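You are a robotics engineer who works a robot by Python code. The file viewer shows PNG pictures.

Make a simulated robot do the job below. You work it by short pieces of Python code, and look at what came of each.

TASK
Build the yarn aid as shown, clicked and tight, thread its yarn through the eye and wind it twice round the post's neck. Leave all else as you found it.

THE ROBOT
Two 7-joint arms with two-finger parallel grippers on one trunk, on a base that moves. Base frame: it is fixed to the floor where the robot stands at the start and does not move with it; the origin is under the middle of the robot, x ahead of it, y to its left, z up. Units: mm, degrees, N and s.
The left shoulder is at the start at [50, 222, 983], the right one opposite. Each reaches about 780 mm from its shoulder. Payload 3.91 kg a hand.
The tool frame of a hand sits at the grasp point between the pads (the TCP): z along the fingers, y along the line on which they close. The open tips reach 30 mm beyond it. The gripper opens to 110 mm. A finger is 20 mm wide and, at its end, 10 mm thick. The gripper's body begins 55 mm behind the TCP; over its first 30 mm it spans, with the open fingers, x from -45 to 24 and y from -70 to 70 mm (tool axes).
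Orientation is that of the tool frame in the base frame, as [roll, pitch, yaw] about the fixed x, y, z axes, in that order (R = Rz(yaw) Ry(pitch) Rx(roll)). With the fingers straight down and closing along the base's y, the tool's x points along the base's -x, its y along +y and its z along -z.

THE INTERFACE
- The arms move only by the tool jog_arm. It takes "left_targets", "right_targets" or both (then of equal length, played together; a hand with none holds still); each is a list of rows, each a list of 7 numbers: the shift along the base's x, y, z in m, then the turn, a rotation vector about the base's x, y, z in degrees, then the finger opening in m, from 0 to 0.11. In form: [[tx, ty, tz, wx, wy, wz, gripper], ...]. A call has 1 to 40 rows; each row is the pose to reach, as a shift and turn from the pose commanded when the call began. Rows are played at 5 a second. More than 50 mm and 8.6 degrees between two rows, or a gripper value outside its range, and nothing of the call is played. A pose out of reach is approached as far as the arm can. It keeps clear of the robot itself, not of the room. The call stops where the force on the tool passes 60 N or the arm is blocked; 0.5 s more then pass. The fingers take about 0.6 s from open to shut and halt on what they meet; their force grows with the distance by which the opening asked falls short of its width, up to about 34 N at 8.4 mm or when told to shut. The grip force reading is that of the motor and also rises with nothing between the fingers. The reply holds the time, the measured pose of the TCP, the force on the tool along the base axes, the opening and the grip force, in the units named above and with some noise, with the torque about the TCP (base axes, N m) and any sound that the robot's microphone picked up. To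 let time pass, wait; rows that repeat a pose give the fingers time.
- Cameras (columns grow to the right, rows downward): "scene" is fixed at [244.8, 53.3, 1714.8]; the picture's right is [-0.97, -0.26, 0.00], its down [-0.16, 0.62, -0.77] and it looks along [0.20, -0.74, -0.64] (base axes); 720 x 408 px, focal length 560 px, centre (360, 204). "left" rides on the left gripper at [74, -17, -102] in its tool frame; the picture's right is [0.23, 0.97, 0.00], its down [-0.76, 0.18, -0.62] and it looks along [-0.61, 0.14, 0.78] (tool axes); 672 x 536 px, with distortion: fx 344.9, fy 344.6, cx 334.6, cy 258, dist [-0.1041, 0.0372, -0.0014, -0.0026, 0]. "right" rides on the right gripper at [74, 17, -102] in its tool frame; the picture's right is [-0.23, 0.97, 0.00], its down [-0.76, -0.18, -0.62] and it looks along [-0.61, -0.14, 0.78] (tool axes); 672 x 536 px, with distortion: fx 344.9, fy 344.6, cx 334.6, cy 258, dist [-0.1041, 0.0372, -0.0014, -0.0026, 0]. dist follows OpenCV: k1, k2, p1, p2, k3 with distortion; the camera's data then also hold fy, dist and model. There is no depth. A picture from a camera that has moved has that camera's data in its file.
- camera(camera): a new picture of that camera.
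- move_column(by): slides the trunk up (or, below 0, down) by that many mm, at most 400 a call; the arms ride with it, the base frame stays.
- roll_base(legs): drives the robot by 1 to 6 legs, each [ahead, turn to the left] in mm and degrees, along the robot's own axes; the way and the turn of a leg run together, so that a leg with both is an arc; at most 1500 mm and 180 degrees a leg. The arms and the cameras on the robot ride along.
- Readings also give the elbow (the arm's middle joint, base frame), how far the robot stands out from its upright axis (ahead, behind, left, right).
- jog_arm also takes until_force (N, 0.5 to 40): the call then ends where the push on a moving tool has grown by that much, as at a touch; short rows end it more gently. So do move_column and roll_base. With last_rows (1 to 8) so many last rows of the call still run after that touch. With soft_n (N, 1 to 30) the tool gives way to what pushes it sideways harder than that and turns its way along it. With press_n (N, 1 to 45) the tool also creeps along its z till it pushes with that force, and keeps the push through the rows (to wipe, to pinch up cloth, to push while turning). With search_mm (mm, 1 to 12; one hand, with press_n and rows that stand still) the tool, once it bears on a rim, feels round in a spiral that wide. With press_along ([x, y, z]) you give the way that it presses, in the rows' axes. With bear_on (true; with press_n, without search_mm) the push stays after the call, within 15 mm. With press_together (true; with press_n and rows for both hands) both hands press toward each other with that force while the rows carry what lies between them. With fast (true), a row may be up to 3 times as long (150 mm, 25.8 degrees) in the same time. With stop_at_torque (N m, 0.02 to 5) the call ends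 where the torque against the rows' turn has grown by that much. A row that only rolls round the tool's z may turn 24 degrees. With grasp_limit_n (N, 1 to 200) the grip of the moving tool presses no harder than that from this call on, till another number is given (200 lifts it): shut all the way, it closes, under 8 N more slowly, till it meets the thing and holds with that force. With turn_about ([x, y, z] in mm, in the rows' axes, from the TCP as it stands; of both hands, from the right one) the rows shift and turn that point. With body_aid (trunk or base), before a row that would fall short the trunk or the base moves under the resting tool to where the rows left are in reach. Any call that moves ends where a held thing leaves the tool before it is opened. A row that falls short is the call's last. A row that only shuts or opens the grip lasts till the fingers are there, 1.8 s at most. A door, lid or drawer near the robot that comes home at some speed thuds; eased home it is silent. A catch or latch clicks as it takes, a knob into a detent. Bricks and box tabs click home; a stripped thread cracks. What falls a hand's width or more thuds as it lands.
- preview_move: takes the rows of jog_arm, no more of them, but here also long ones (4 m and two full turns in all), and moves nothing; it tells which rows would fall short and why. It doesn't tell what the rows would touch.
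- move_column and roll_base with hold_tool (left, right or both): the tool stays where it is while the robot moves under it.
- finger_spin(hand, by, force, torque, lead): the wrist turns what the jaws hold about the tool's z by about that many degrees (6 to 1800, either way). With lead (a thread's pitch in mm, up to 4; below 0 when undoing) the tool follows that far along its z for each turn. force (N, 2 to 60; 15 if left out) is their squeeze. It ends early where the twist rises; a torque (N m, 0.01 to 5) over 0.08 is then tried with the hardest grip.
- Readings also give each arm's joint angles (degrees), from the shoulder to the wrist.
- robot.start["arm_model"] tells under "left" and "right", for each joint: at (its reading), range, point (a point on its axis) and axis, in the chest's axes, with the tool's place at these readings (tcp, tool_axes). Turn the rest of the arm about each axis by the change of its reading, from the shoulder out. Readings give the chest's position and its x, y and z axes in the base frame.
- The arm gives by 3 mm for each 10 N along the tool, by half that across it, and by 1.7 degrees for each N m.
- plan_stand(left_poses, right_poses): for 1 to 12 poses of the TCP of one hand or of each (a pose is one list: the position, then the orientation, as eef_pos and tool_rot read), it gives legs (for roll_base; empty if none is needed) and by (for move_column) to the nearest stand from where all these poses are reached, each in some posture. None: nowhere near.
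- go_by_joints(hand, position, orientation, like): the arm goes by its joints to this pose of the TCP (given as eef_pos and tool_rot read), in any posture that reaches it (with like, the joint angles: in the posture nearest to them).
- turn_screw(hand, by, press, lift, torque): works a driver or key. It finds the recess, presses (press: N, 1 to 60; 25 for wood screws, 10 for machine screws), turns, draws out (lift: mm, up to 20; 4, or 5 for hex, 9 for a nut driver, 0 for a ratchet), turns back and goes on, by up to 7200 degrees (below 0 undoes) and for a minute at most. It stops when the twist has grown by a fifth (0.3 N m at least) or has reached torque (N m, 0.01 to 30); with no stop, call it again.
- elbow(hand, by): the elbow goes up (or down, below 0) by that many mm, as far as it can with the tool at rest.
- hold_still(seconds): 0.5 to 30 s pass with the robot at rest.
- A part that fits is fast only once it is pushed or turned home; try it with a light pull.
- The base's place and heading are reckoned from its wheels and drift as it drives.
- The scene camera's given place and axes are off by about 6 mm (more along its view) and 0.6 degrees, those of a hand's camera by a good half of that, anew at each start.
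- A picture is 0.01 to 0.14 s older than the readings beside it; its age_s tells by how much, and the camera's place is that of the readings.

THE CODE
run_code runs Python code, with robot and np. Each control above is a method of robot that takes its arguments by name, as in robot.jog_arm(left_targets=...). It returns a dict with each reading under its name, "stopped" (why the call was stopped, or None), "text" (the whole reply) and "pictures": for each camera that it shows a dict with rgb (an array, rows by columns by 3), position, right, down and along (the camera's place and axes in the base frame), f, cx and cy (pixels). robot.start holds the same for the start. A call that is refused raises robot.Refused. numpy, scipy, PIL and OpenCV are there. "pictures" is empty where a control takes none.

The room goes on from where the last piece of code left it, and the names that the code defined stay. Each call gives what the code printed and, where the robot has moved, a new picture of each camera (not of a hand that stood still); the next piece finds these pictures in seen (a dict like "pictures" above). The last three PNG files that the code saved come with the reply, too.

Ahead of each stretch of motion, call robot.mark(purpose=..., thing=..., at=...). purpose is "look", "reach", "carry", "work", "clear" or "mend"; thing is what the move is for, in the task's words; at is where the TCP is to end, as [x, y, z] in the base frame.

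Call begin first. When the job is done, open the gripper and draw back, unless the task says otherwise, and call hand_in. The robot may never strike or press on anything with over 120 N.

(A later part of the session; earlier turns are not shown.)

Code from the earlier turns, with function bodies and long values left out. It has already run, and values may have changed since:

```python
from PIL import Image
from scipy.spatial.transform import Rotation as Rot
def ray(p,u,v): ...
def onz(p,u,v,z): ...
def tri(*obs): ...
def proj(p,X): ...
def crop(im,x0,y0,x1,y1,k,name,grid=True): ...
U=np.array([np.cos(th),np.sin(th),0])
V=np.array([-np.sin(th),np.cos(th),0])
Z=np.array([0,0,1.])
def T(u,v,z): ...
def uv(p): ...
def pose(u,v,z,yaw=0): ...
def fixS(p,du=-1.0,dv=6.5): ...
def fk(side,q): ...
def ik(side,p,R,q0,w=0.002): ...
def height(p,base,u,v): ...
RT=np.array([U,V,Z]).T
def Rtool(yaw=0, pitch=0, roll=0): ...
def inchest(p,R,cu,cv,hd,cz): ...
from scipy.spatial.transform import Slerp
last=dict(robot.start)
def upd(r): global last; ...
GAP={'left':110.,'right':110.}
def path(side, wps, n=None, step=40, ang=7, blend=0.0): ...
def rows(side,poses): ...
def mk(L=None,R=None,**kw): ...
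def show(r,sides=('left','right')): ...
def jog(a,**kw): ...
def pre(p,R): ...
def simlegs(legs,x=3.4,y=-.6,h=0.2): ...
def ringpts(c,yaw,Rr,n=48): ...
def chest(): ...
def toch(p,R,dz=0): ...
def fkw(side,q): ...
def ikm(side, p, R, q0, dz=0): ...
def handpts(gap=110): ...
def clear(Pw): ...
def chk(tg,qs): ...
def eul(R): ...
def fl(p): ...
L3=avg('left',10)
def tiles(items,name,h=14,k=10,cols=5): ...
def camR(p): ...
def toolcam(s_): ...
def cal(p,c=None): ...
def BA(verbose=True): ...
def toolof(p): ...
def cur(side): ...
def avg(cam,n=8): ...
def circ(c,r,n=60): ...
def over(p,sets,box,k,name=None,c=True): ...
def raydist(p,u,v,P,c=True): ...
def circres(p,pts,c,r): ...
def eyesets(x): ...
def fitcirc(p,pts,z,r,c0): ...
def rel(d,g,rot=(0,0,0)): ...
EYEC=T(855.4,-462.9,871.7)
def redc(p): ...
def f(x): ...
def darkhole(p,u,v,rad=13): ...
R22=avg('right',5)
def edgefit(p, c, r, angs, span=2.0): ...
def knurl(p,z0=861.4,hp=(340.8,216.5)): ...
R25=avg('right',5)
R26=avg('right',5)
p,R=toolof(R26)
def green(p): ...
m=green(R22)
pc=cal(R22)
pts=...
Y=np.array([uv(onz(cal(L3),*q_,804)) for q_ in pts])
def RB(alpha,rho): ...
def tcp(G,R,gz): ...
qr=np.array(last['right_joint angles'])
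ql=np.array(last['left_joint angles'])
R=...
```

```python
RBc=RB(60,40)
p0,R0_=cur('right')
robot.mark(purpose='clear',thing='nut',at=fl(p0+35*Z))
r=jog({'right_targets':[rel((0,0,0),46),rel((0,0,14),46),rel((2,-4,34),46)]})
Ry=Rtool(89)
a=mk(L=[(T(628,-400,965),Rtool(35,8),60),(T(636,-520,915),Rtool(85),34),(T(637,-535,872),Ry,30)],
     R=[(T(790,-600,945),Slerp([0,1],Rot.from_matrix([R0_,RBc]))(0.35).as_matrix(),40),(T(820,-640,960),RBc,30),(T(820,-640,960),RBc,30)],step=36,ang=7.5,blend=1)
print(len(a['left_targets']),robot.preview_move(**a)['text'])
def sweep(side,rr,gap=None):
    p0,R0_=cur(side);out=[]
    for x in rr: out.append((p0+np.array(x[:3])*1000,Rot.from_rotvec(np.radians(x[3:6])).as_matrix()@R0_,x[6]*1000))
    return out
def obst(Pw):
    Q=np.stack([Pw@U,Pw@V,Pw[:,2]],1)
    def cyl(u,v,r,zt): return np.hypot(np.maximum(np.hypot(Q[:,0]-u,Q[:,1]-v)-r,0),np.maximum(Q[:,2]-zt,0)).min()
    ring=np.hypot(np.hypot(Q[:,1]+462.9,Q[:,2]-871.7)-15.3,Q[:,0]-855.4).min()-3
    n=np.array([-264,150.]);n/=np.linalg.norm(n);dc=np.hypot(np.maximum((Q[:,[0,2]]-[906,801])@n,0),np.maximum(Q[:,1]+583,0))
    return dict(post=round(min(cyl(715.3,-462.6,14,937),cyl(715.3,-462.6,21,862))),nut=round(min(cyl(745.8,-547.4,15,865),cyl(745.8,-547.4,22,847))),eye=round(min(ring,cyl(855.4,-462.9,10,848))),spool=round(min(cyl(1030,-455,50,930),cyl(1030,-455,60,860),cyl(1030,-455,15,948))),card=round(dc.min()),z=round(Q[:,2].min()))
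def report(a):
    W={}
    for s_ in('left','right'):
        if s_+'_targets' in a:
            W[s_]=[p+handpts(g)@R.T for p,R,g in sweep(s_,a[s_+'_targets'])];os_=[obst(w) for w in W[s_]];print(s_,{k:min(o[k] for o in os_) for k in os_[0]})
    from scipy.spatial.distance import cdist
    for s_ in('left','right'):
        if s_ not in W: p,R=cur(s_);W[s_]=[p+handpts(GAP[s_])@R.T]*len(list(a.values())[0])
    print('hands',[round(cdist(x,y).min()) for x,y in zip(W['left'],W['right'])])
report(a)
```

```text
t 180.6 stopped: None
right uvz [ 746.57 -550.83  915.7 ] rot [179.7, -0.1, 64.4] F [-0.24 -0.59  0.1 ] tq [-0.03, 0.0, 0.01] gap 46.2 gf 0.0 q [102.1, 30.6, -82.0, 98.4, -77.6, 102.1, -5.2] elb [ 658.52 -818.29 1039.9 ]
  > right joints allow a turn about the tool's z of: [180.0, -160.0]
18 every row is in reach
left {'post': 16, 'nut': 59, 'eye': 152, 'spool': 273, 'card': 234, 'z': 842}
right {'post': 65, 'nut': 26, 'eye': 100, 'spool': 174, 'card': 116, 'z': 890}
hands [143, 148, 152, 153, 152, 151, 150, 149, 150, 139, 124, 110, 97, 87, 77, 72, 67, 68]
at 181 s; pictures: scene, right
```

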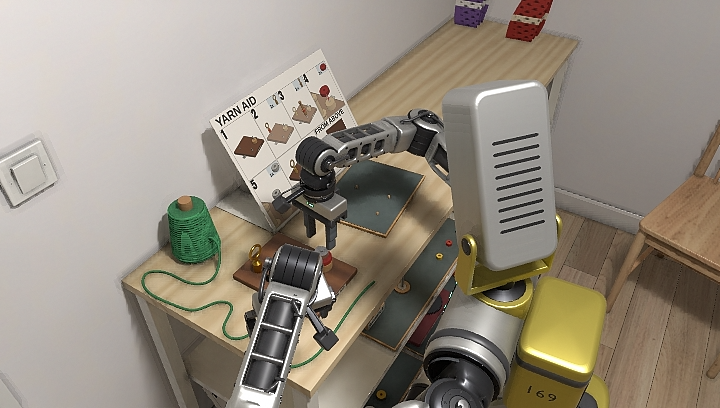

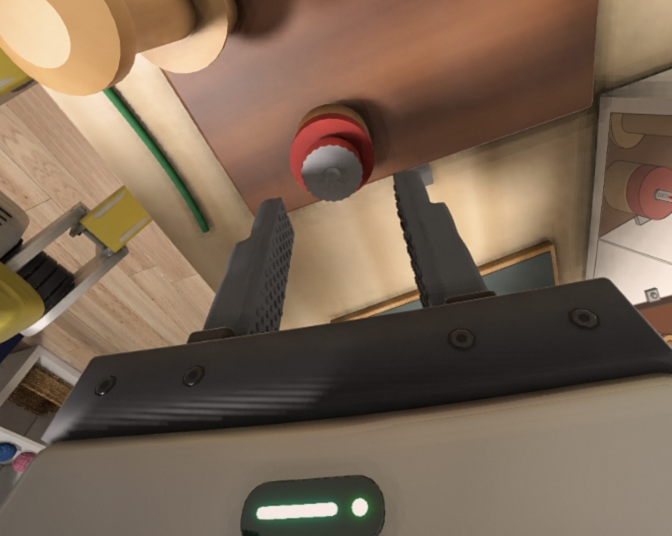

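```python
robot.mark(purpose='reach',thing='yarn',at=fl(T(637,-535,831)))
r=jog(a)
La=avg('left',1);L12=avg('left',5);R27=avg('right',5);p,R=toolof(L12);print(uv(p),eul(R))
m=green(L12);pc=cal(L12)
for y in range(60,300,15):
    xs=np.nonzero(m[y,260:420])[0]+260
    if len(xs): a_,b_=uv(onz(pc,xs.min()-.5,y,804)),uv(onz(pc,xs.max()+.5,y,804));print(y,((a_+b_)/2)[:2],np.linalg.norm(a_-b_).round(1))
```

```text
t 184.7 stopped: None
left uvz [ 638.72 -535.44  871.6 ] rot [179.9, 0.1, -107.7] F [-0.16 -0.15 -0.3 ] tq [0.0, 0.02, 0.01] gap 30.0 gf 0.0 q [124.0, 0.5, -105.8, 100.5, 122.6, -71.5, 172.5] elb [ 589.74 -263.18 1146.8 ]
right uvz [ 816.95 -639.99  958.  ] rot [-135.9, -22.4, -37.0] F [-0.51 -0.05 -0.4 ] tq [0.02, -0.03, 0.0] gap 30.4 gf 0.0 q [94.2, 66.0, -74.3, 114.1, -86.8, 59.0, 67.7] elb [ 551.77 -961.56  996.2 ]
  > left joints allow a turn about the tool's z of: [350.0, -30.0]
  > right joints allow a turn about the tool's z of: [100.0, -240.0]
[ 638.97 -533.61  871.43] [179.88684190769624, 0.14810731920128117, -107.6208687631127]
90 [ 632.94 -573.97] 5.9
105 [ 634.14 -566.93] 5.5
120 [ 635.16 -559.64] 5.7
135 [ 636.   -552.06] 5.3
150 [ 636.64 -544.17] 5.4
165 [ 636.82 -535.98] 5.6
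180 [ 637.27 -527.3 ] 5.2
195 [ 636.96 -518.32] 5.4
210 [ 636.9  -508.74] 5.0
225 [ 636.56 -498.63] 5.1
240 [ 635.91 -487.92] 4.7
255 [ 635.21 -476.48] 5.5
270 [ 633.85 -464.34] 5.1
285 [ 633.03 -451.13] 4.6
at 185 s; pictures: scene, right, left
```

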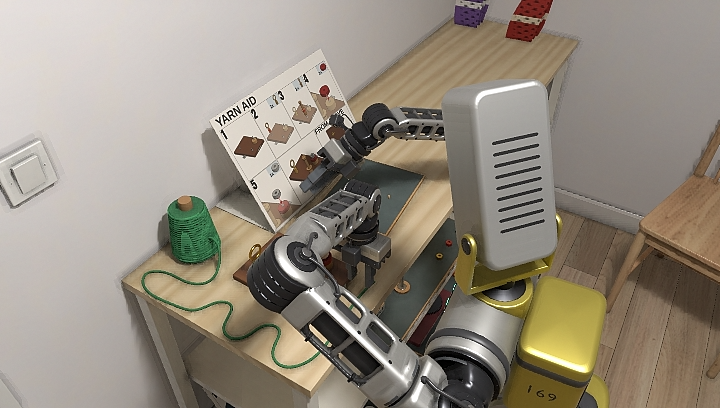

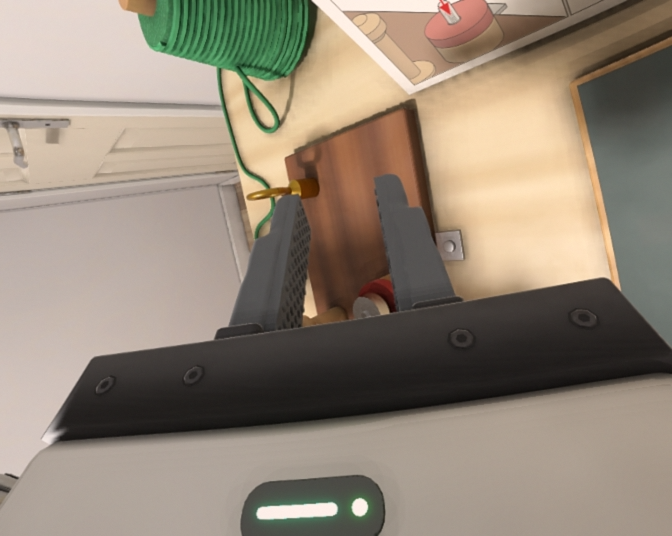

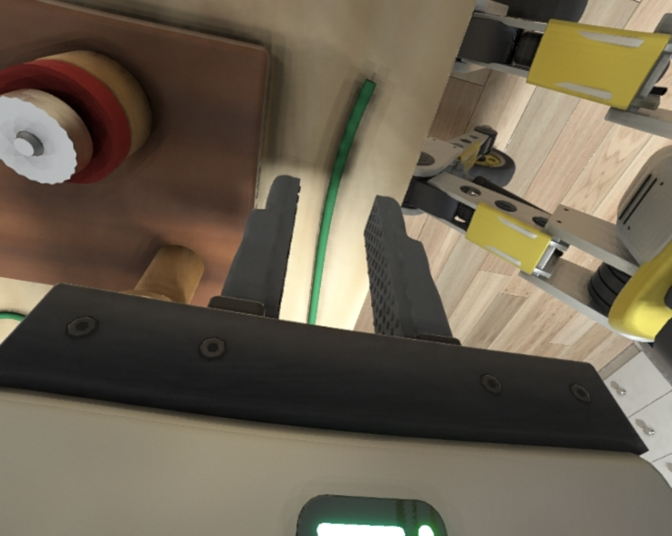

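```python
p0,R0_=cur('left');d=uv(T(637,-533.5,0)-p0)
rr=[rel((d[0],d[1],-z),g) for z,g in ((12,28),(24,26),(32,24),(36,24),(39,24),(41,24),(43,24),(45,24))]
r=jog({'left_targets':rr},until_force=3)
L13=avg('left',4);p,R=toolof(L13);print(uv(p),eul(R))
```

```text
t 187.5 stopped: stopped in row 8 (left hand): the force on the tool changed by as much as was asked; the commanded pose now lies on the row's line, as far along as the tool got
left uvz [ 634.95 -534.7   829.8 ] rot [179.9, 0.1, -107.7] F [ 1.01 -0.22  0.2 ] tq [-0.01, -0.04, 0.02] gap 24.7 gf 0.0 q [124.9, -3.0, -113.2, 102.6, 123.0, -62.3, 172.7] elb [ 588.05 -280.09 1146.5 ]
  > left joints allow a turn about the tool's z of: [350.0, -20.0]
  > stopped in row 8 (left hand): the force on the tool changed by as much as was asked; the commanded pose now lies on the row's line, as far along as the tool got
[ 635.37 -534.44  830.25] [179.9109823409049, 0.24950620778821034, -107.71109311958843]
at 188 s; pictures: scene, left
```

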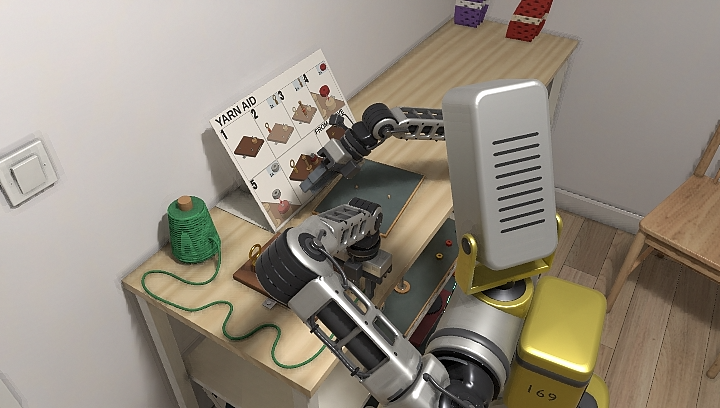

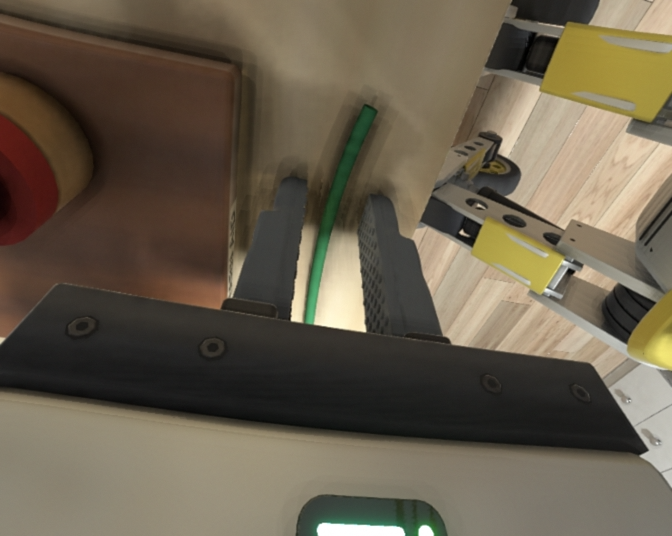

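```python
r=jog({'left_targets':[rel((0.8,0,0.3),0)]},grasp_limit_n=20)
L14=avg('left',3);crop(L14,280,80,420,240,6,'a.png')
if 2<r['left_finger_gap']<7:
    p0,R0_=cur('left')
    robot.mark(purpose='carry',thing='yarn',at=fl(T(628,-490,915)))
    a=mk(L=[(p0+T(-3,4,40),None,0),(T(628,-490,915),Rtool(80),0)],step=22,blend=.6);report(a)
    r=jog(a)
    L15=avg('left',4);crop(L15,280,60,420,240,6,'b.png')
```

```text
t 188.7 stopped: None
left uvz [ 635.46 -534.34  831.1 ] rot [179.9, 0.2, -107.7] F [-0.72  1.35  0.9 ] tq [0.04, 0.0, 0.0] gap 4.2 gf 22.3 q [124.8, -3.0, -113.2, 102.2, 123.1, -62.6, 172.4] elb [ 588.05 -280.09 1146.5 ]
  > left joints allow a turn about the tool's z of: [350.0, -20.0]
left {'post': 5, 'nut': 49, 'eye': 149, 'spool': 270, 'card': 228, 'z': 820}
hands [75, 70, 74, 80, 87]
t 190.1 stopped: None
left uvz [ 627.08 -489.97  915.4 ] rot [-179.7, -0.3, -117.0] F [1.76 0.74 0.1 ] tq [0.01, 0.0, -0.01] gap 4.2 gf 22.2 q [131.2, 9.9, -105.4, 107.2, 127.9, -73.5, 159.7] elb [ 559.46 -213.41 1176.2 ]
  > left joints allow a turn about the tool's z of: [340.0, -40.0]
at 190 s; pictures: scene, left, a.png, b.png
```

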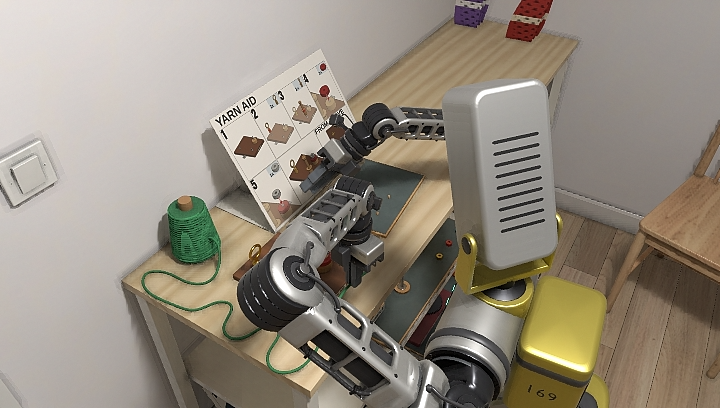

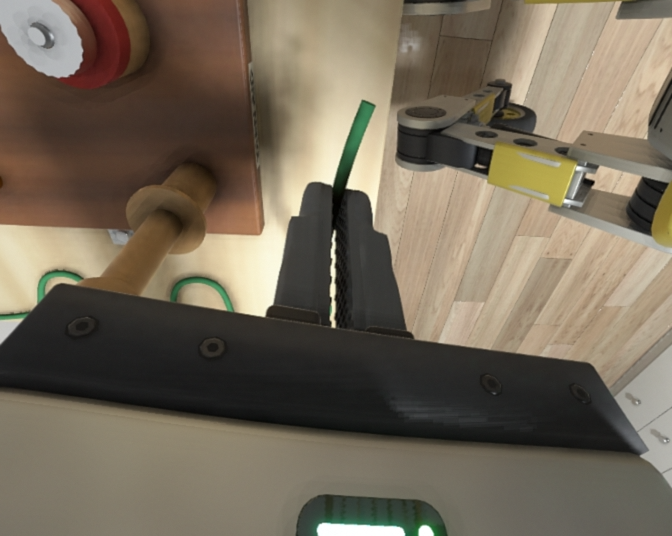

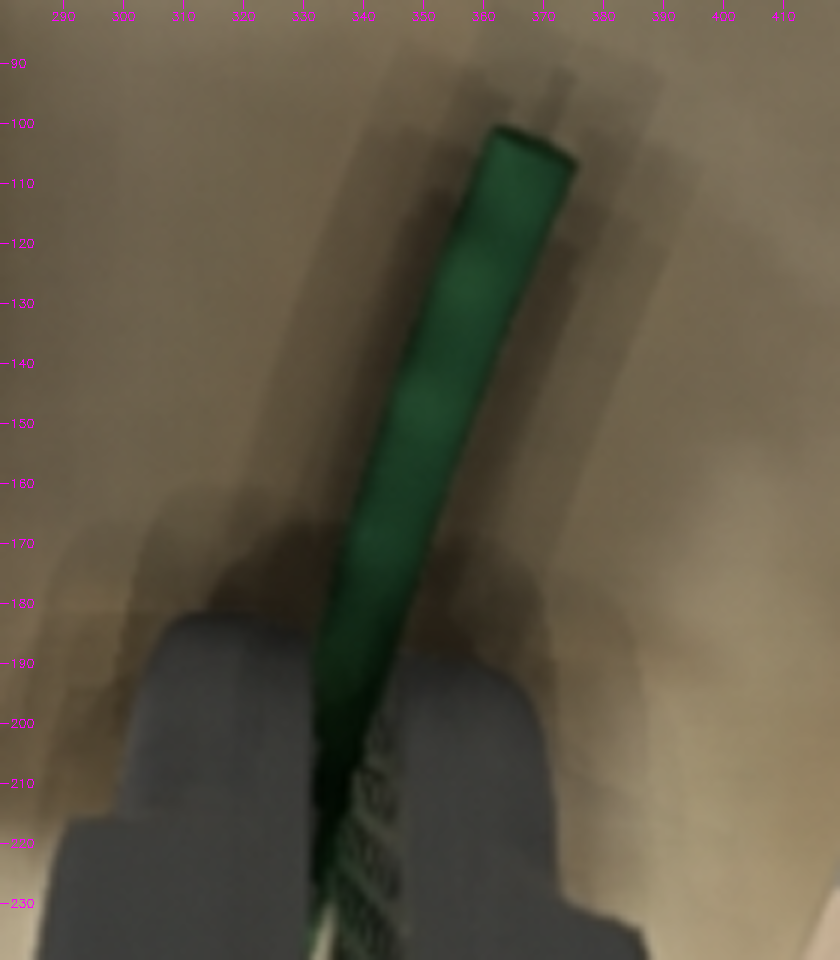

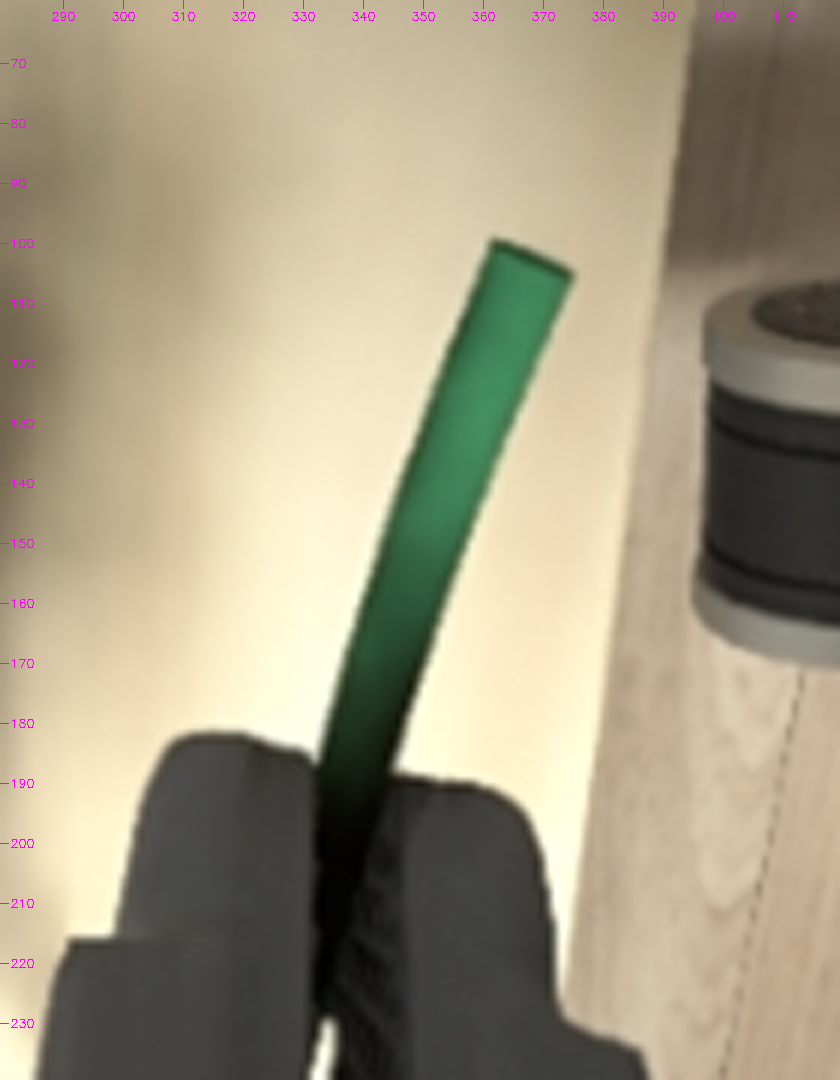

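```python
tcl=toolcam('left');tipL=onz(cal(tcl),368.3,102.7,28.0);print('tip in tool',tipL)
RA=Rtool(0,0,-45)
def pA(tip,R=RA): return tip-R@tipL
pa=pA(EYEC+T(11,0,1.5));print(uv(pa))
Gb=T(837,-463,869);pb=tcp(Gb,RBc,22+62)
Lw=[(T(655,-385,945),Rtool(55,0,-3),0),(T(770,-335,955),Rtool(25,0,-18),0),(T(880,-360,935),Rtool(5,0,-36),0),(pa+T(0,35,12),RA,0),(pa,RA,0)]
a=mk(L=Lw,R=[(T(818,-630,958),RBc,30),(pb,RBc,30)],step=28,ang=6.5,blend=1)
print(len(a['left_targets']),robot.preview_move(**a)['text']);report(a)
```

```text
tip in tool [44.29  2.1  28.  ]
[ 910.69 -444.59  894.48]
17 every row is in reach
left {'post': 42, 'nut': 112, 'eye': 39, 'spool': 37, 'card': 112, 'z': 865}
right {'post': 39, 'nut': 40, 'eye': 49, 'spool': 162, 'card': 118, 'z': 884}
hands [102, 115, 126, 132, 133, 131, 133, 137, 141, 145, 143, 132, 125, 113, 101, 93, 84]
at 190 s; pictures: scene
```

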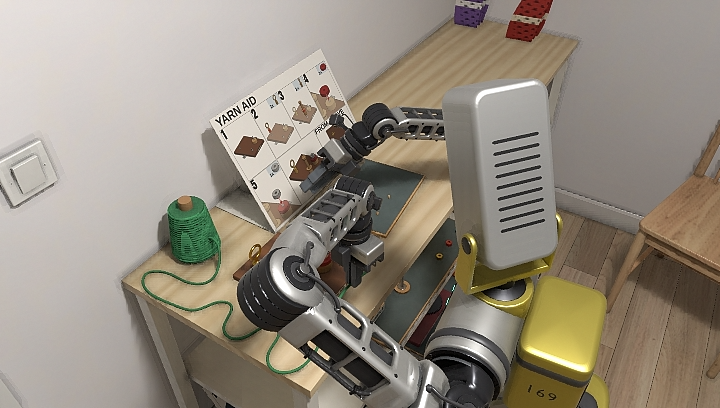

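```python
robot.mark(purpose='carry',thing='yarn',at=fl(pa))
r=jog(a)
L16=avg('left',5);R28=avg('right',5);S6=avg('scene',4)
p,R=toolof(L16);print(uv(p),uv(p+R@tipL))
ring=ringpts(EYEC,0,15.3,40)
Image.fromarray(np.hstack([over(L16,[ring],(290,20,430,220),4),over(R28,[ring],(250,60,390,260),4)])).save('a.png')
crop(S6,110,170,380,400,4,'b.png')
```

```text
t 194.1 stopped: None
left uvz [ 909.6  -447.29  893.6 ] rot [-135.0, -0.3, 163.4] F [-0.62  0.33 -0.4 ] tq [0.01, -0.02, -0.04] gap 4.2 gf 21.6 q [93.2, 5.1, -85.3, 31.3, 129.8, -80.0, 18.5] elb [ 633.   -233.82 1003.1 ]
right uvz [ 797.12 -509.97  925.9 ] rot [-135.9, -22.5, -37.3] F [0.43 0.65 0.2 ] tq [0.0, -0.02, 0.03] gap 30.4 gf 0.1 q [93.6, 46.3, -80.4, 118.0, -108.7, 58.5, 95.7] elb [ 627.95 -887.27  999.4 ]
  > left joints allow a turn about the tool's z of: [190.0, -160.0]
  > right joints allow a turn about the tool's z of: [80.0, -270.0]
[ 911.05 -446.73  893.88] [ 866.75 -465.25  872.79]
at 194 s; pictures: scene, right, left, a.png, b.png
```

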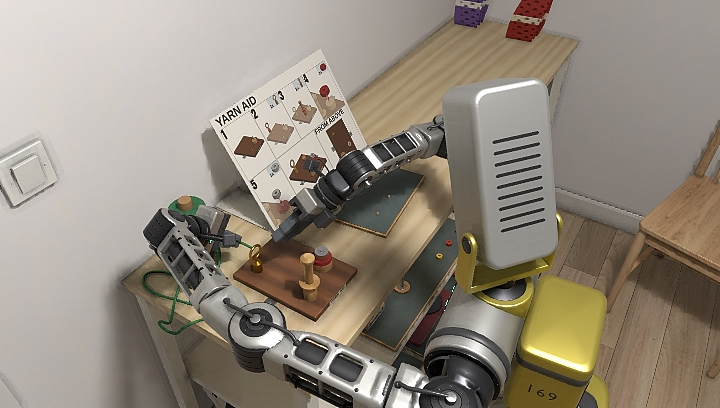

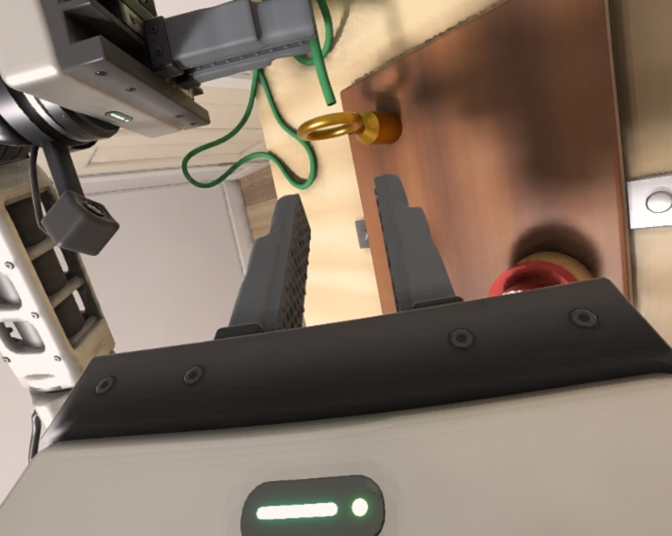

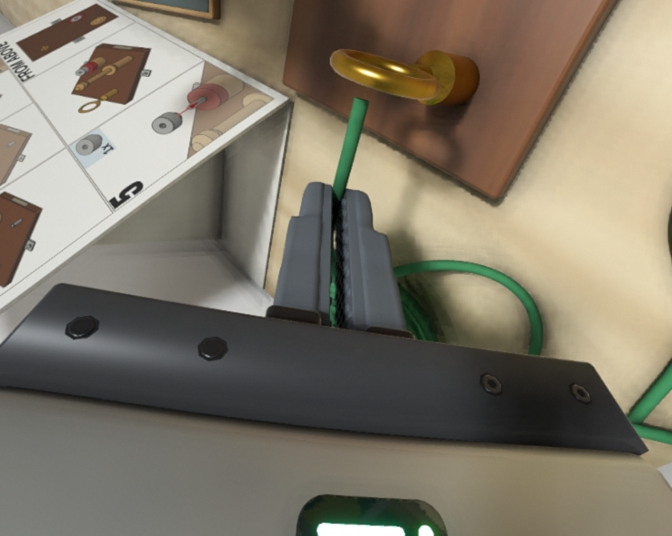

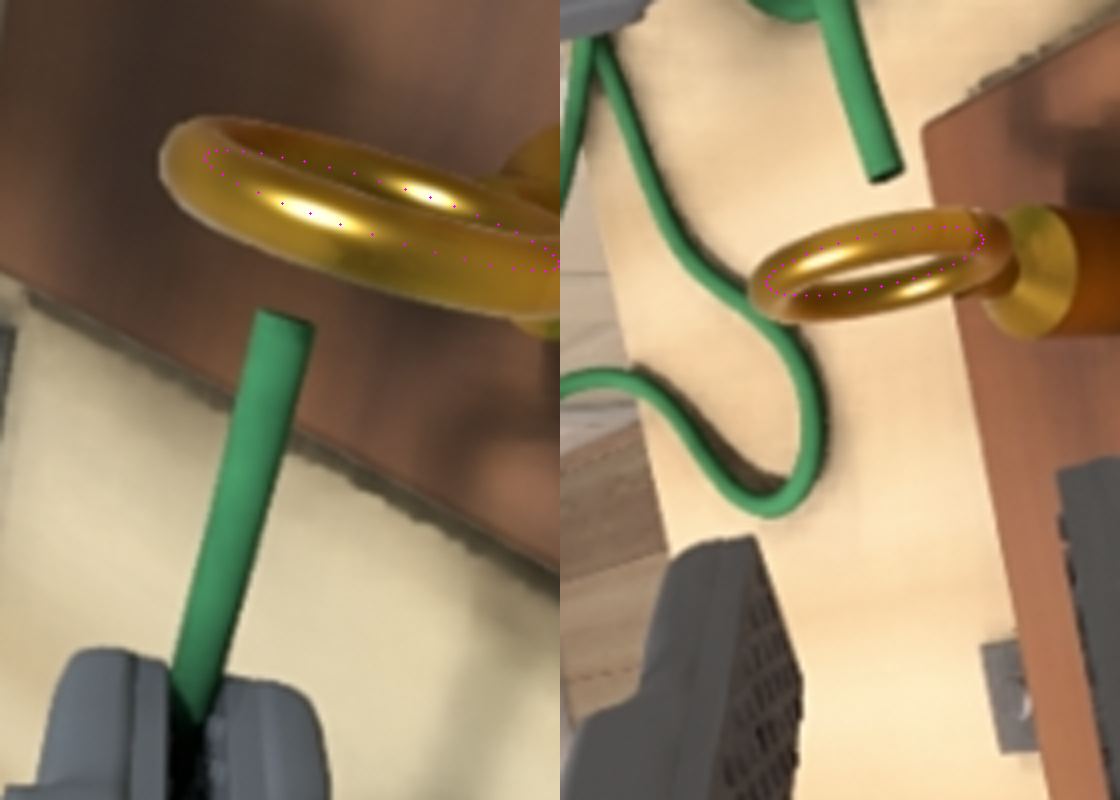

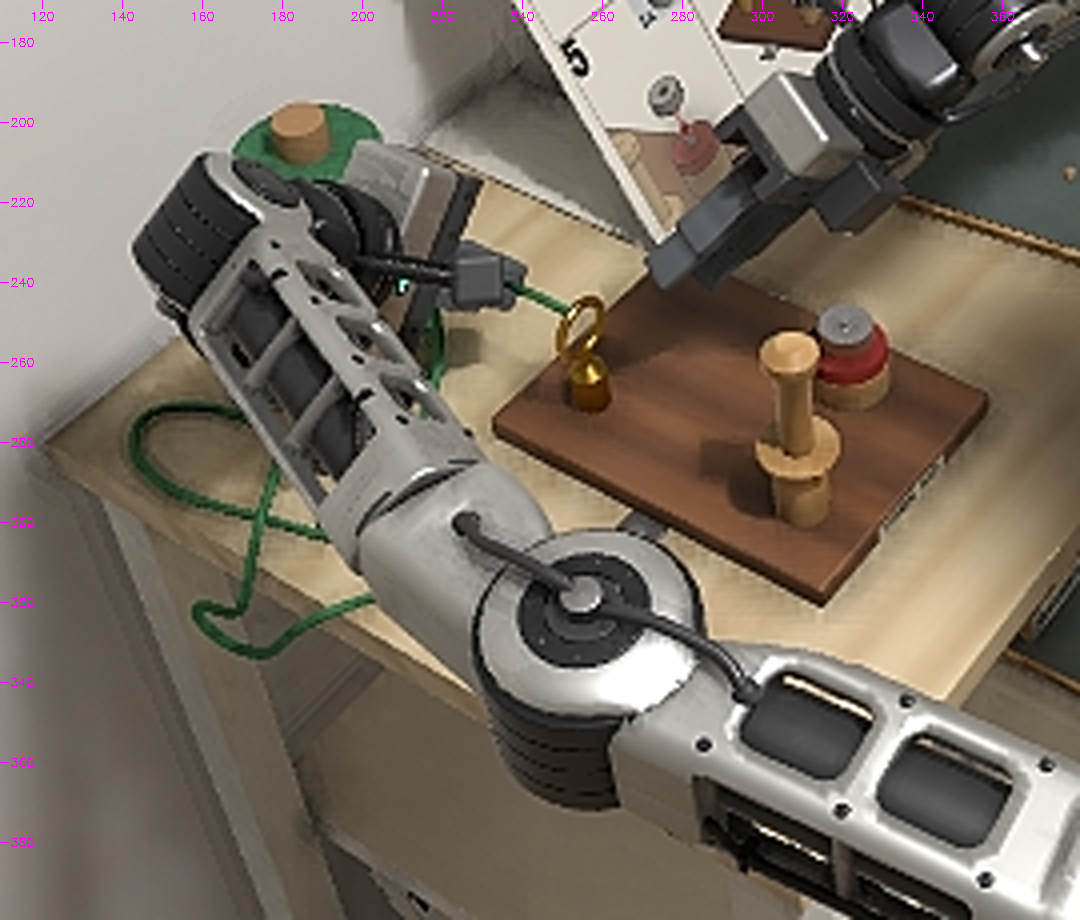

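```python
tip,e=tri((cal(L16),361.3,99),(cal(R28),331.3,103.3));print(uv(tip),e,uv(tip-EYEC))
p0,R0_=cur('left');print('tip in tool',R0_.T@(tip-p0))
d=uv(EYEC-tip);du=872.0-uv(p0)[0]
robot.mark(purpose='work',thing='yarn',at=fl(p0+T(du,d[1],d[2])))
rr=[rel((du*s_,d[1]*min(1,s_*5),d[2]*min(1,s_*5)),0) for s_ in(0.15,0.35,0.55,0.75,0.92,1.0)]
r=jog({'left_targets':rr})
L17=avg('left',5);R29=avg('right',5);p,R=toolof(L17);print(uv(p))
Image.fromarray(np.hstack([over(L17,[ring],(280,50,420,250),4),over(R29,[ring],(260,60,400,260),4)])).save('a.png')
```

```text
[ 866.12 -468.92  872.17] [0.7, 0.7] [10.72 -6.02  0.47]
tip in tool [44.94 -0.05 31.04]
t 195.6 stopped: None
left uvz [ 871.89 -438.62  893.2 ] rot [-135.2, -0.3, 163.5] F [ 0.02 -0.41 -0.1 ] tq [-0.02, -0.02, 0.03] gap 4.2 gf 22.4 q [92.5, 17.8, -85.2, 56.2, 127.7, -72.5, 28.4] elb [ 618.73 -168.56  998.1 ]
  > left joints allow a turn about the tool's z of: [200.0, -150.0]
[ 870.81 -439.66  892.36]
at 196 s; pictures: scene, left, a.png
```

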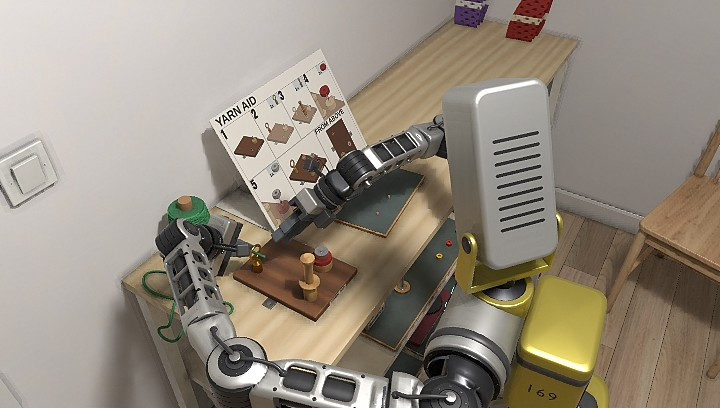

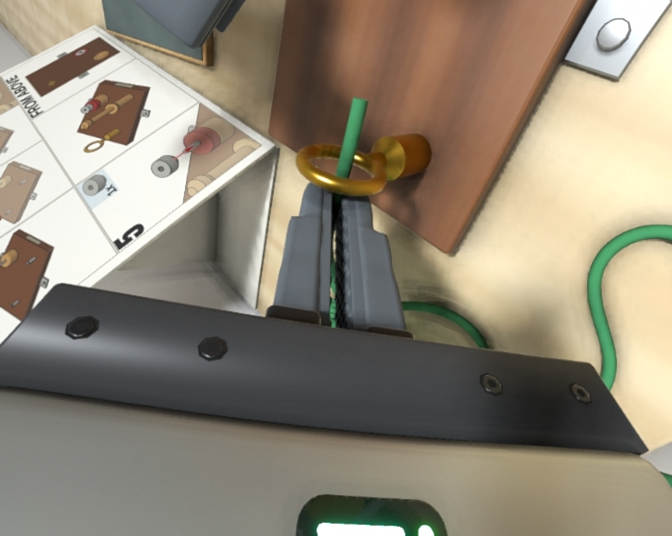

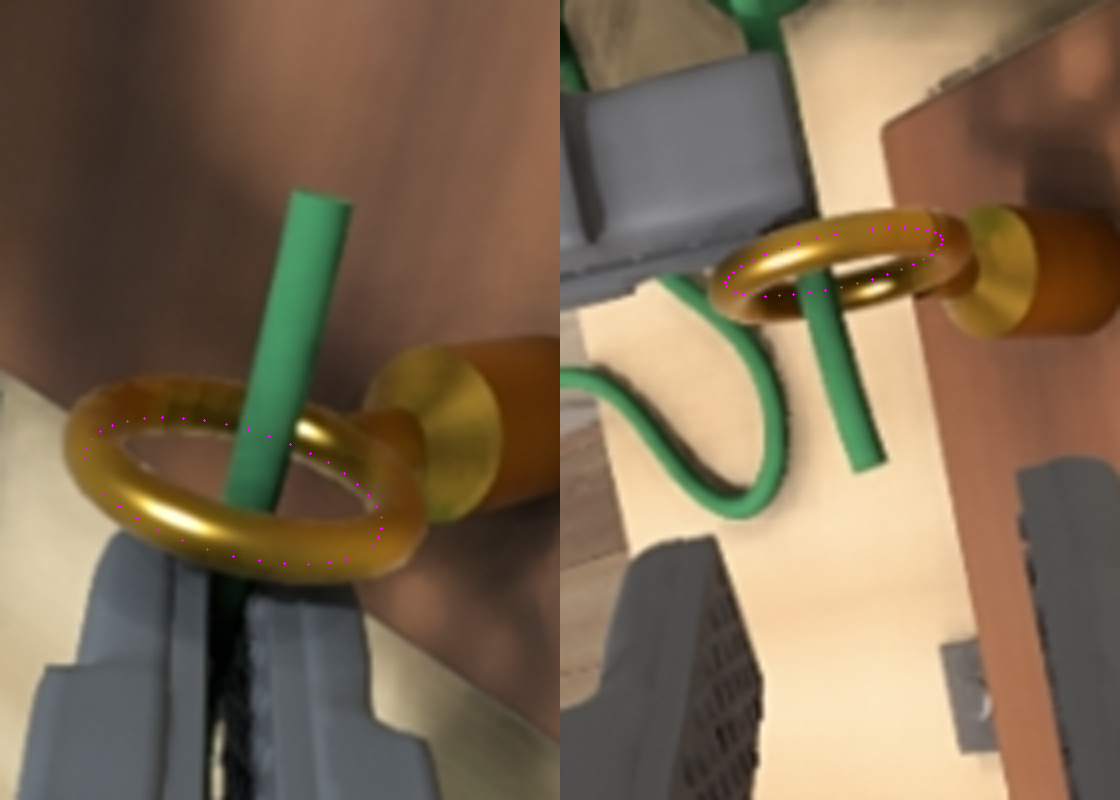

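```python
tip,e=tri((cal(L17),360.3,98.6),(cal(R29),336.8,176.2));print(uv(tip),e)
pl_,Rl_=toolof(L17);root=pl_+Rl_@np.array([10,0,27.5]);dirn=(root-tip)/np.linalg.norm(root-tip);print(uv(root),uv(dirn))
Gb=tip+dirn*(835.7-uv(tip)[0])/uv(dirn)[0];pb=tcp(Gb,RBc,21);print(uv(Gb),uv(pb))
a=mk(R=[(tcp(Gb,RBc,21+20)+T(-2,0,0),RBc,26),(pb,RBc,24)],step=18);report(a);print(robot.preview_move(**a)['text'])
robot.mark(purpose='reach',thing='yarn',at=fl(pb))
r=jog(a)
L18=avg('left',4);R30=avg('right',4);p,R=toolof(R30);print(uv(p),R.T@(tip-p),R.T@(Gb-p))
Image.fromarray(np.hstack([over(L18,[ring],(280,30,420,230),4),over(R30,[ring],(270,80,410,280),4)])).save('a.png')
```

```text
[ 826.75 -461.83  871.51] [0.3, 0.3]
[ 860.84 -459.15  872.94] [1.   0.08 0.04]
[ 835.7  -461.13  871.88] [ 825.2  -472.82  885.81]
right {'post': 21, 'nut': 0, 'eye': 4, 'spool': 122, 'card': 108, 'z': 847}
hands [41, 30, 22, 13]
every row is in reach
t 197.1 stopped: None
right uvz [ 825.37 -471.36  886.1 ] rot [-135.7, -22.5, -37.2] F [-0.04  0.82  0.3 ] tq [-0.01, 0.0, -0.02] gap 23.6 gf 0.0 q [88.9, 37.8, -83.1, 109.5, -115.9, 54.8, 96.5] elb [ 652.73 -852.74  985.2 ]
  > right joints allow a turn about the tool's z of: [130.0, -320.0]
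[ 827.37 -471.55  886.69] [-9.47  2.35 15.17] [-1.81  1.59 19.79]
at 197 s; pictures: scene, right, a.png
```

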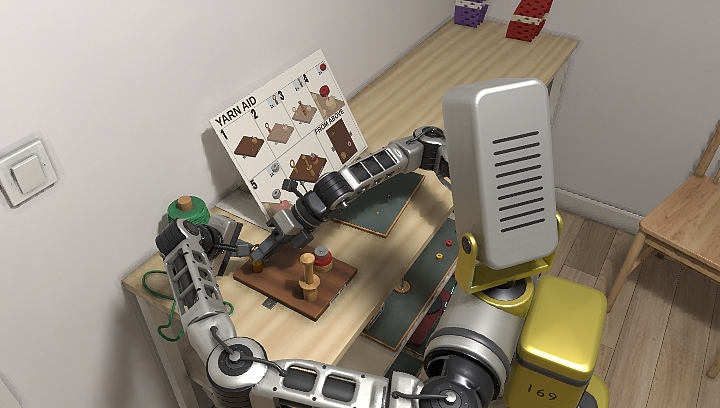

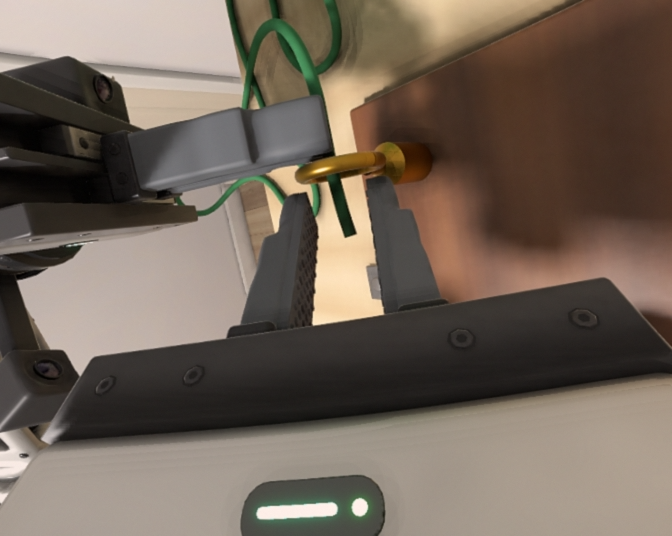

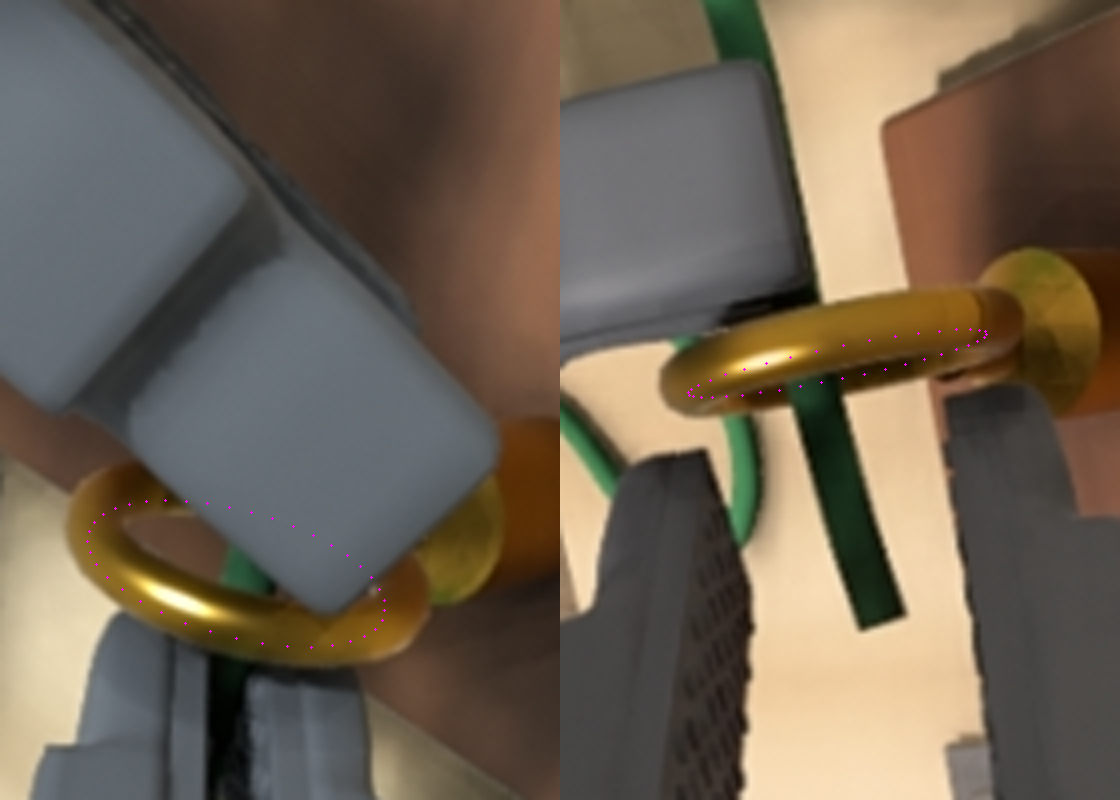

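```python
r=jog({'right_targets':[rel((-0.8,-0.8,-0.6),0)]},grasp_limit_n=24)
R31=avg('right',4);crop(R31,290,130,400,260,7,'a.png')
PC=T(715.3,-462.6,0);GX=np.array([0,0,24.])
def Rw(yaw,tilt=20,az=40):
    ax=RT@np.array([np.sin(np.radians(az)),-np.cos(np.radians(az)),0])
    return Rot.from_rotvec(ax*np.radians(tilt)).as_matrix()@Rtool(yaw)
print(uv(Rw(0)[:,2]),uv(RBc[:,2]),uv(Rw(-170,48.4,48)[:,0]),uv(RBc[:,0]))
def wp(th,r_,z,yaw,tilt=20,az=40,g=0):
    R=Rw(yaw,tilt,az);G=PC+T(r_*np.cos(np.radians(th)),r_*np.sin(np.radians(th)),z);return (G-R@GX,R,g)
pl_,Rl_=cur('left')
Lw=[(pl_+T(6,45,45),None,30),(T(820,-250,990),Rtool(-35,15,-20),50),(T(690,-70,985),Rtool(-85,35,0),70)]
aL=mk(L=Lw,step=40,ang=7.5,blend=.8);print(len(aL['left_targets']),robot.preview_move(**aL)['text']);report(aL)
```

```text
t 197.8 stopped: None
right uvz [ 823.46 -471.62  886.4 ] rot [-135.8, -22.6, -37.2] F [-0.24 -0.59 -0.1 ] tq [0.02, -0.01, 0.02] gap 5.4 gf 1.3 q [88.8, 38.0, -83.1, 109.9, -116.2, 54.8, 96.7] elb [ 650.55 -853.5   980.8 ]
  > right joints allow a turn about the tool's z of: [130.0, -320.0]
[ 0.26  0.22 -0.94] [ 0.5   0.56 -0.66] [ 0.81 -0.02  0.59] [ 0.87 -0.32  0.38]
14 every row is in reach
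left {'post': 113, 'nut': 148, 'eye': 24, 'spool': 91, 'card': 154, 'z': 884}
hands [31, 60, 74, 90, 111, 133, 153, 174, 198, 225, 255, 287, 320, 345]
at 198 s; pictures: scene, right, a.png
```

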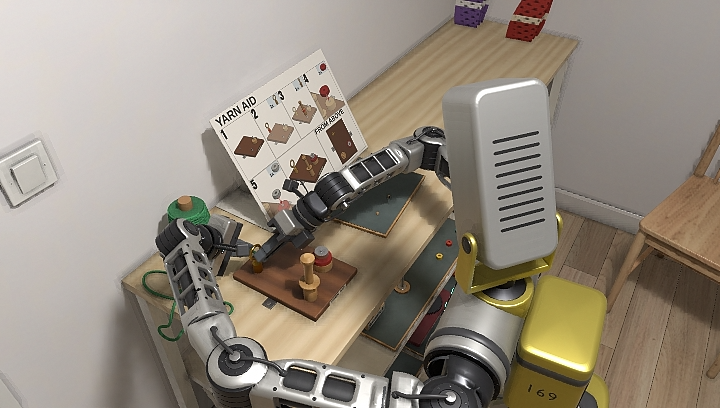

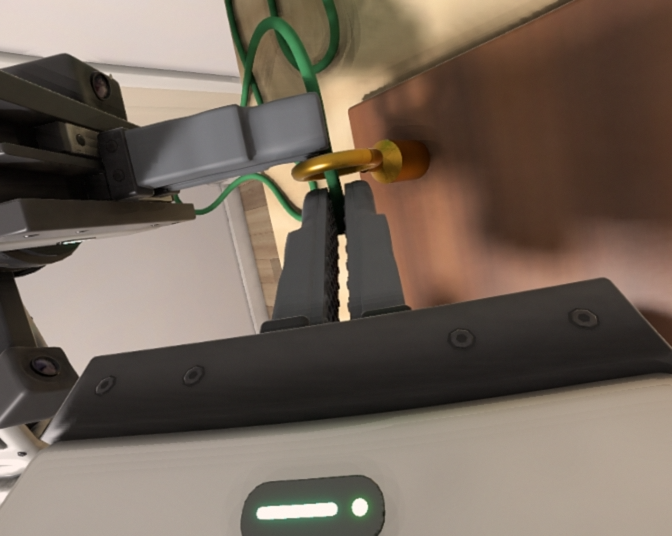

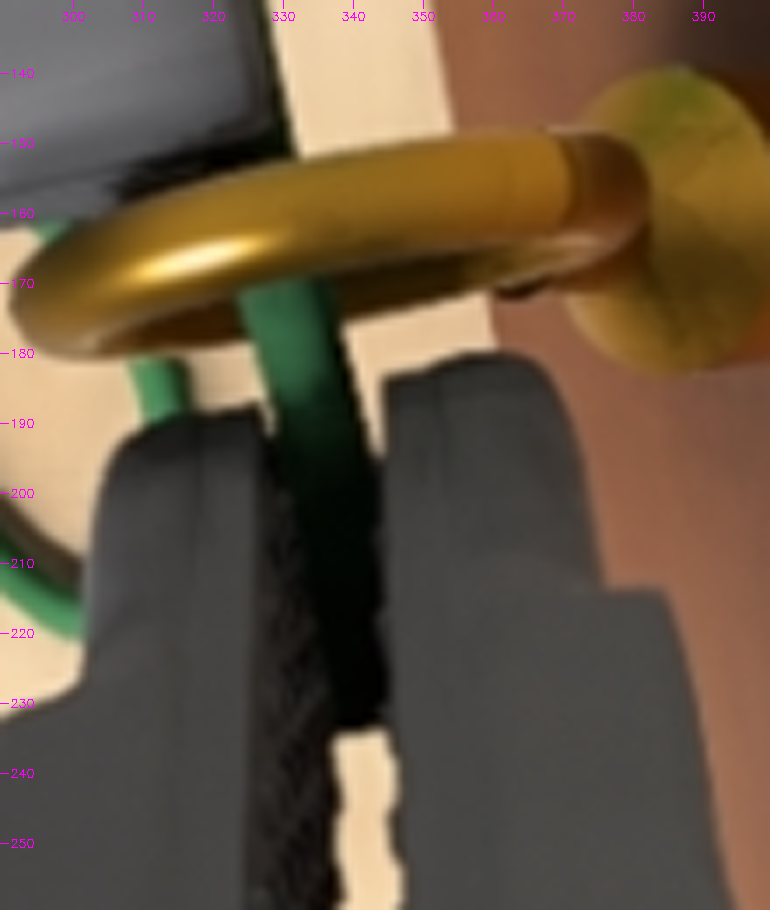

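```python
r=upd(robot.hold_still(seconds=0.5));show(r)
```

```text
t 198.3 stopped: None
left uvz [ 872.04 -438.78  893.  ] rot [-134.9, -0.3, 163.4] F [-0.89 -0.16  0.5 ] tq [0.03, -0.02, -0.03] gap 4.2 gf 22.0 q [92.5, 17.7, -85.2, 56.0, 127.7, -72.5, 28.4] elb [ 619.22 -171.23  997.2 ]
right uvz [ 823.53 -471.5   886.6 ] rot [-135.8, -22.6, -37.2] F [-0.27 -0.5   0.  ] tq [-0.01, 0.0, -0.03] gap 4.1 gf 31.4 q [88.8, 38.0, -83.1, 109.9, -116.2, 54.8, 96.7] elb [ 650.55 -853.5   980.8 ]
at 198 s; pictures: scene
```

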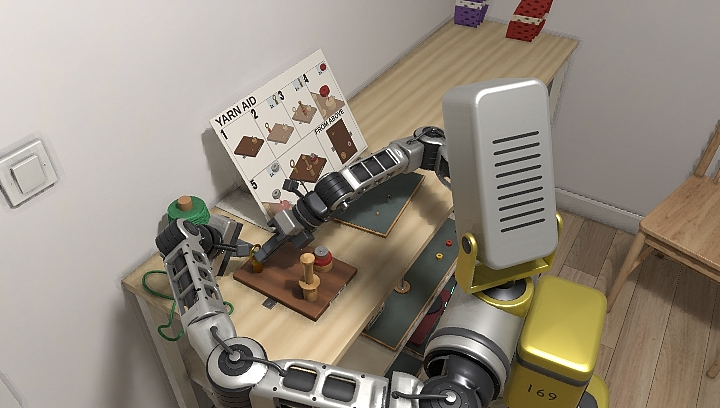

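```python
Rw1=[wp(7,108,890,-194,41,48),wp(28,86,912,-200,24,45),wp(60,74,916,-207,16),wp(100,70,916,-215,14),wp(140,72,915,-225,14),wp(180,85,912,-237,14),wp(215,110,910,-250,15)]
pr_=path('right',Rw1,step=22,ang=7,blend=.7)
pl0=cur('left');pr0=cur('right')
pL=[(pl0[0],pl0[1],26)]*2+path('left',Lw,step=40,ang=7.5,blend=.8)
pL[2]=(pL[2][0],pL[2][1],28)
pR=[(pr0[0],pr0[1],0)]*6+pr_
n=max(len(pL),len(pR));pL+=[pL[-1]]*(n-len(pL));pR+=[pR[-1]]*(n-len(pR))
a={'left_targets':rows('left',pL),'right_targets':rows('right',pR)}
print(n,robot.preview_move(**a)['text']);report(a)
print([obst(p+handpts(5)@R.T)['post'] for p,R,g in pr_],[obst(p+handpts(5)@R.T)['nut'] for p,R,g in pr_])
```

```text
22 every row is in reach
left {'post': 77, 'nut': 120, 'eye': 2, 'spool': 72, 'card': 123, 'z': 854}
right {'post': 12, 'nut': 0, 'eye': 4, 'spool': 122, 'card': 109, 'z': 856}
hands [16, 16, 32, 60, 74, 90, 99, 105, 108, 108, 114, 124, 146, 172, 207, 248, 263, 282, 303, 327, 352, 378]
[19, 13, 12, 20, 27, 32, 28, 31, 37, 44, 44, 44, 50, 58, 69, 79] [23, 49, 75, 97, 110, 122, 128, 132, 133, 134, 133, 129, 121, 111, 103, 99]
at 198 s; pictures: scene
```

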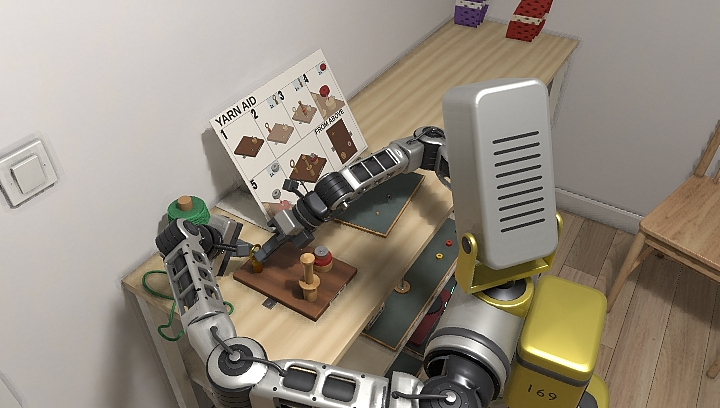

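```python
Rw1=[wp(5,114,890,-194,36,48),wp(26,90,914,-200,20,45),wp(60,74,917,-207,14),wp(100,70,916,-215,13),wp(140,72,915,-225,14),wp(180,85,912,-237,14),wp(215,110,910,-250,15)]
pr_=path('right',Rw1,step=22,ang=7,blend=.7)
print([obst(p+handpts(5)@R.T)['post'] for p,R,g in pr_])
robot.mark(purpose='clear',thing='yarn',at=fl(pL[4][0]))
r=jog({'left_targets':rows('left',pL[:5])})
pL2=path('left',Lw[1:],step=40,ang=7.5,blend=.8);pR=[(pr0[0],pr0[1],0)]+pr_
n=max(len(pL2),len(pR));pL2+=[pL2[-1]]*(n-len(pL2));pR+=[pR[-1]]*(n-len(pR))
a={'left_targets':rows('left',pL2),'right_targets':rows('right',pR)};report(a)
robot.mark(purpose='work',thing='yarn',at=fl(pR[-1][0]))
r=jog(a)
S7=avg('scene',6);L19=avg('left',5);R32=avg('right',4)
crop(S7,110,170,400,400,4,'b.png')
c=proj(cal(L19),T(760,-462,870))[0];print(c);crop(L19,int(c[0])-130,max(0,int(c[1])-90),int(c[0])+130,int(c[1])+90,5,'a.png')
```

```text
[26, 27, 19, 21, 27, 33, 33, 29, 32, 38, 44, 44, 44, 51, 58, 69, 79]
t 200.1 stopped: None
left uvz [ 862.63 -357.43  954.4 ] rot [-140.7, 4.8, 155.9] F [ 0.45  0.24 -0.5 ] tq [0.03, -0.01, -0.02] gap 35.5 gf 0.0 q [100.0, 24.3, -84.4, 53.8, 127.9, -86.5, 18.2] elb [ 601.41 -137.86 1034.1 ]
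  > left joints allow a turn about the tool's z of: [190.0, -160.0]
left {'post': 139, 'nut': 206, 'eye': 108, 'spool': 149, 'card': 245, 'z': 920}
right {'post': 19, 'nut': 0, 'eye': 4, 'spool': 122, 'card': 109, 'z': 856}
hands [91, 100, 108, 110, 111, 119, 131, 148, 173, 202, 239, 249, 264, 284, 304, 328, 353, 378]
t 204.1 stopped: None
left uvz [689.17 -70.41 983.6 ] rot [-179.7, 34.9, 78.6] F [0.2  0.37 0.8 ] tq [-0.02, 0.04, -0.03] gap 70.4 gf 0.1 q [102.6, 70.5, -75.7, 75.6, 124.8, -109.3, -70.9] elb [ 422.48   12.65 1011.9 ]
right uvz [ 618.88 -527.85  931.9 ] rot [-166.2, 4.7, -86.2] F [1.76 0.74 0.6 ] tq [0.03, 0.04, -0.01] gap 4.4 gf 21.5 q [120.8, 35.2, -88.2, 130.2, -71.2, 81.8, 172.3] elb [ 620.83 -842.94 1111.3 ]
  > left joints allow a turn about the tool's z of: [100.0, -250.0]
  > right joints allow a turn about the tool's z of: [0.0, -350.0]
[317.83 258.29]
at 205 s; pictures: scene, right, left, b.png, a.png
```

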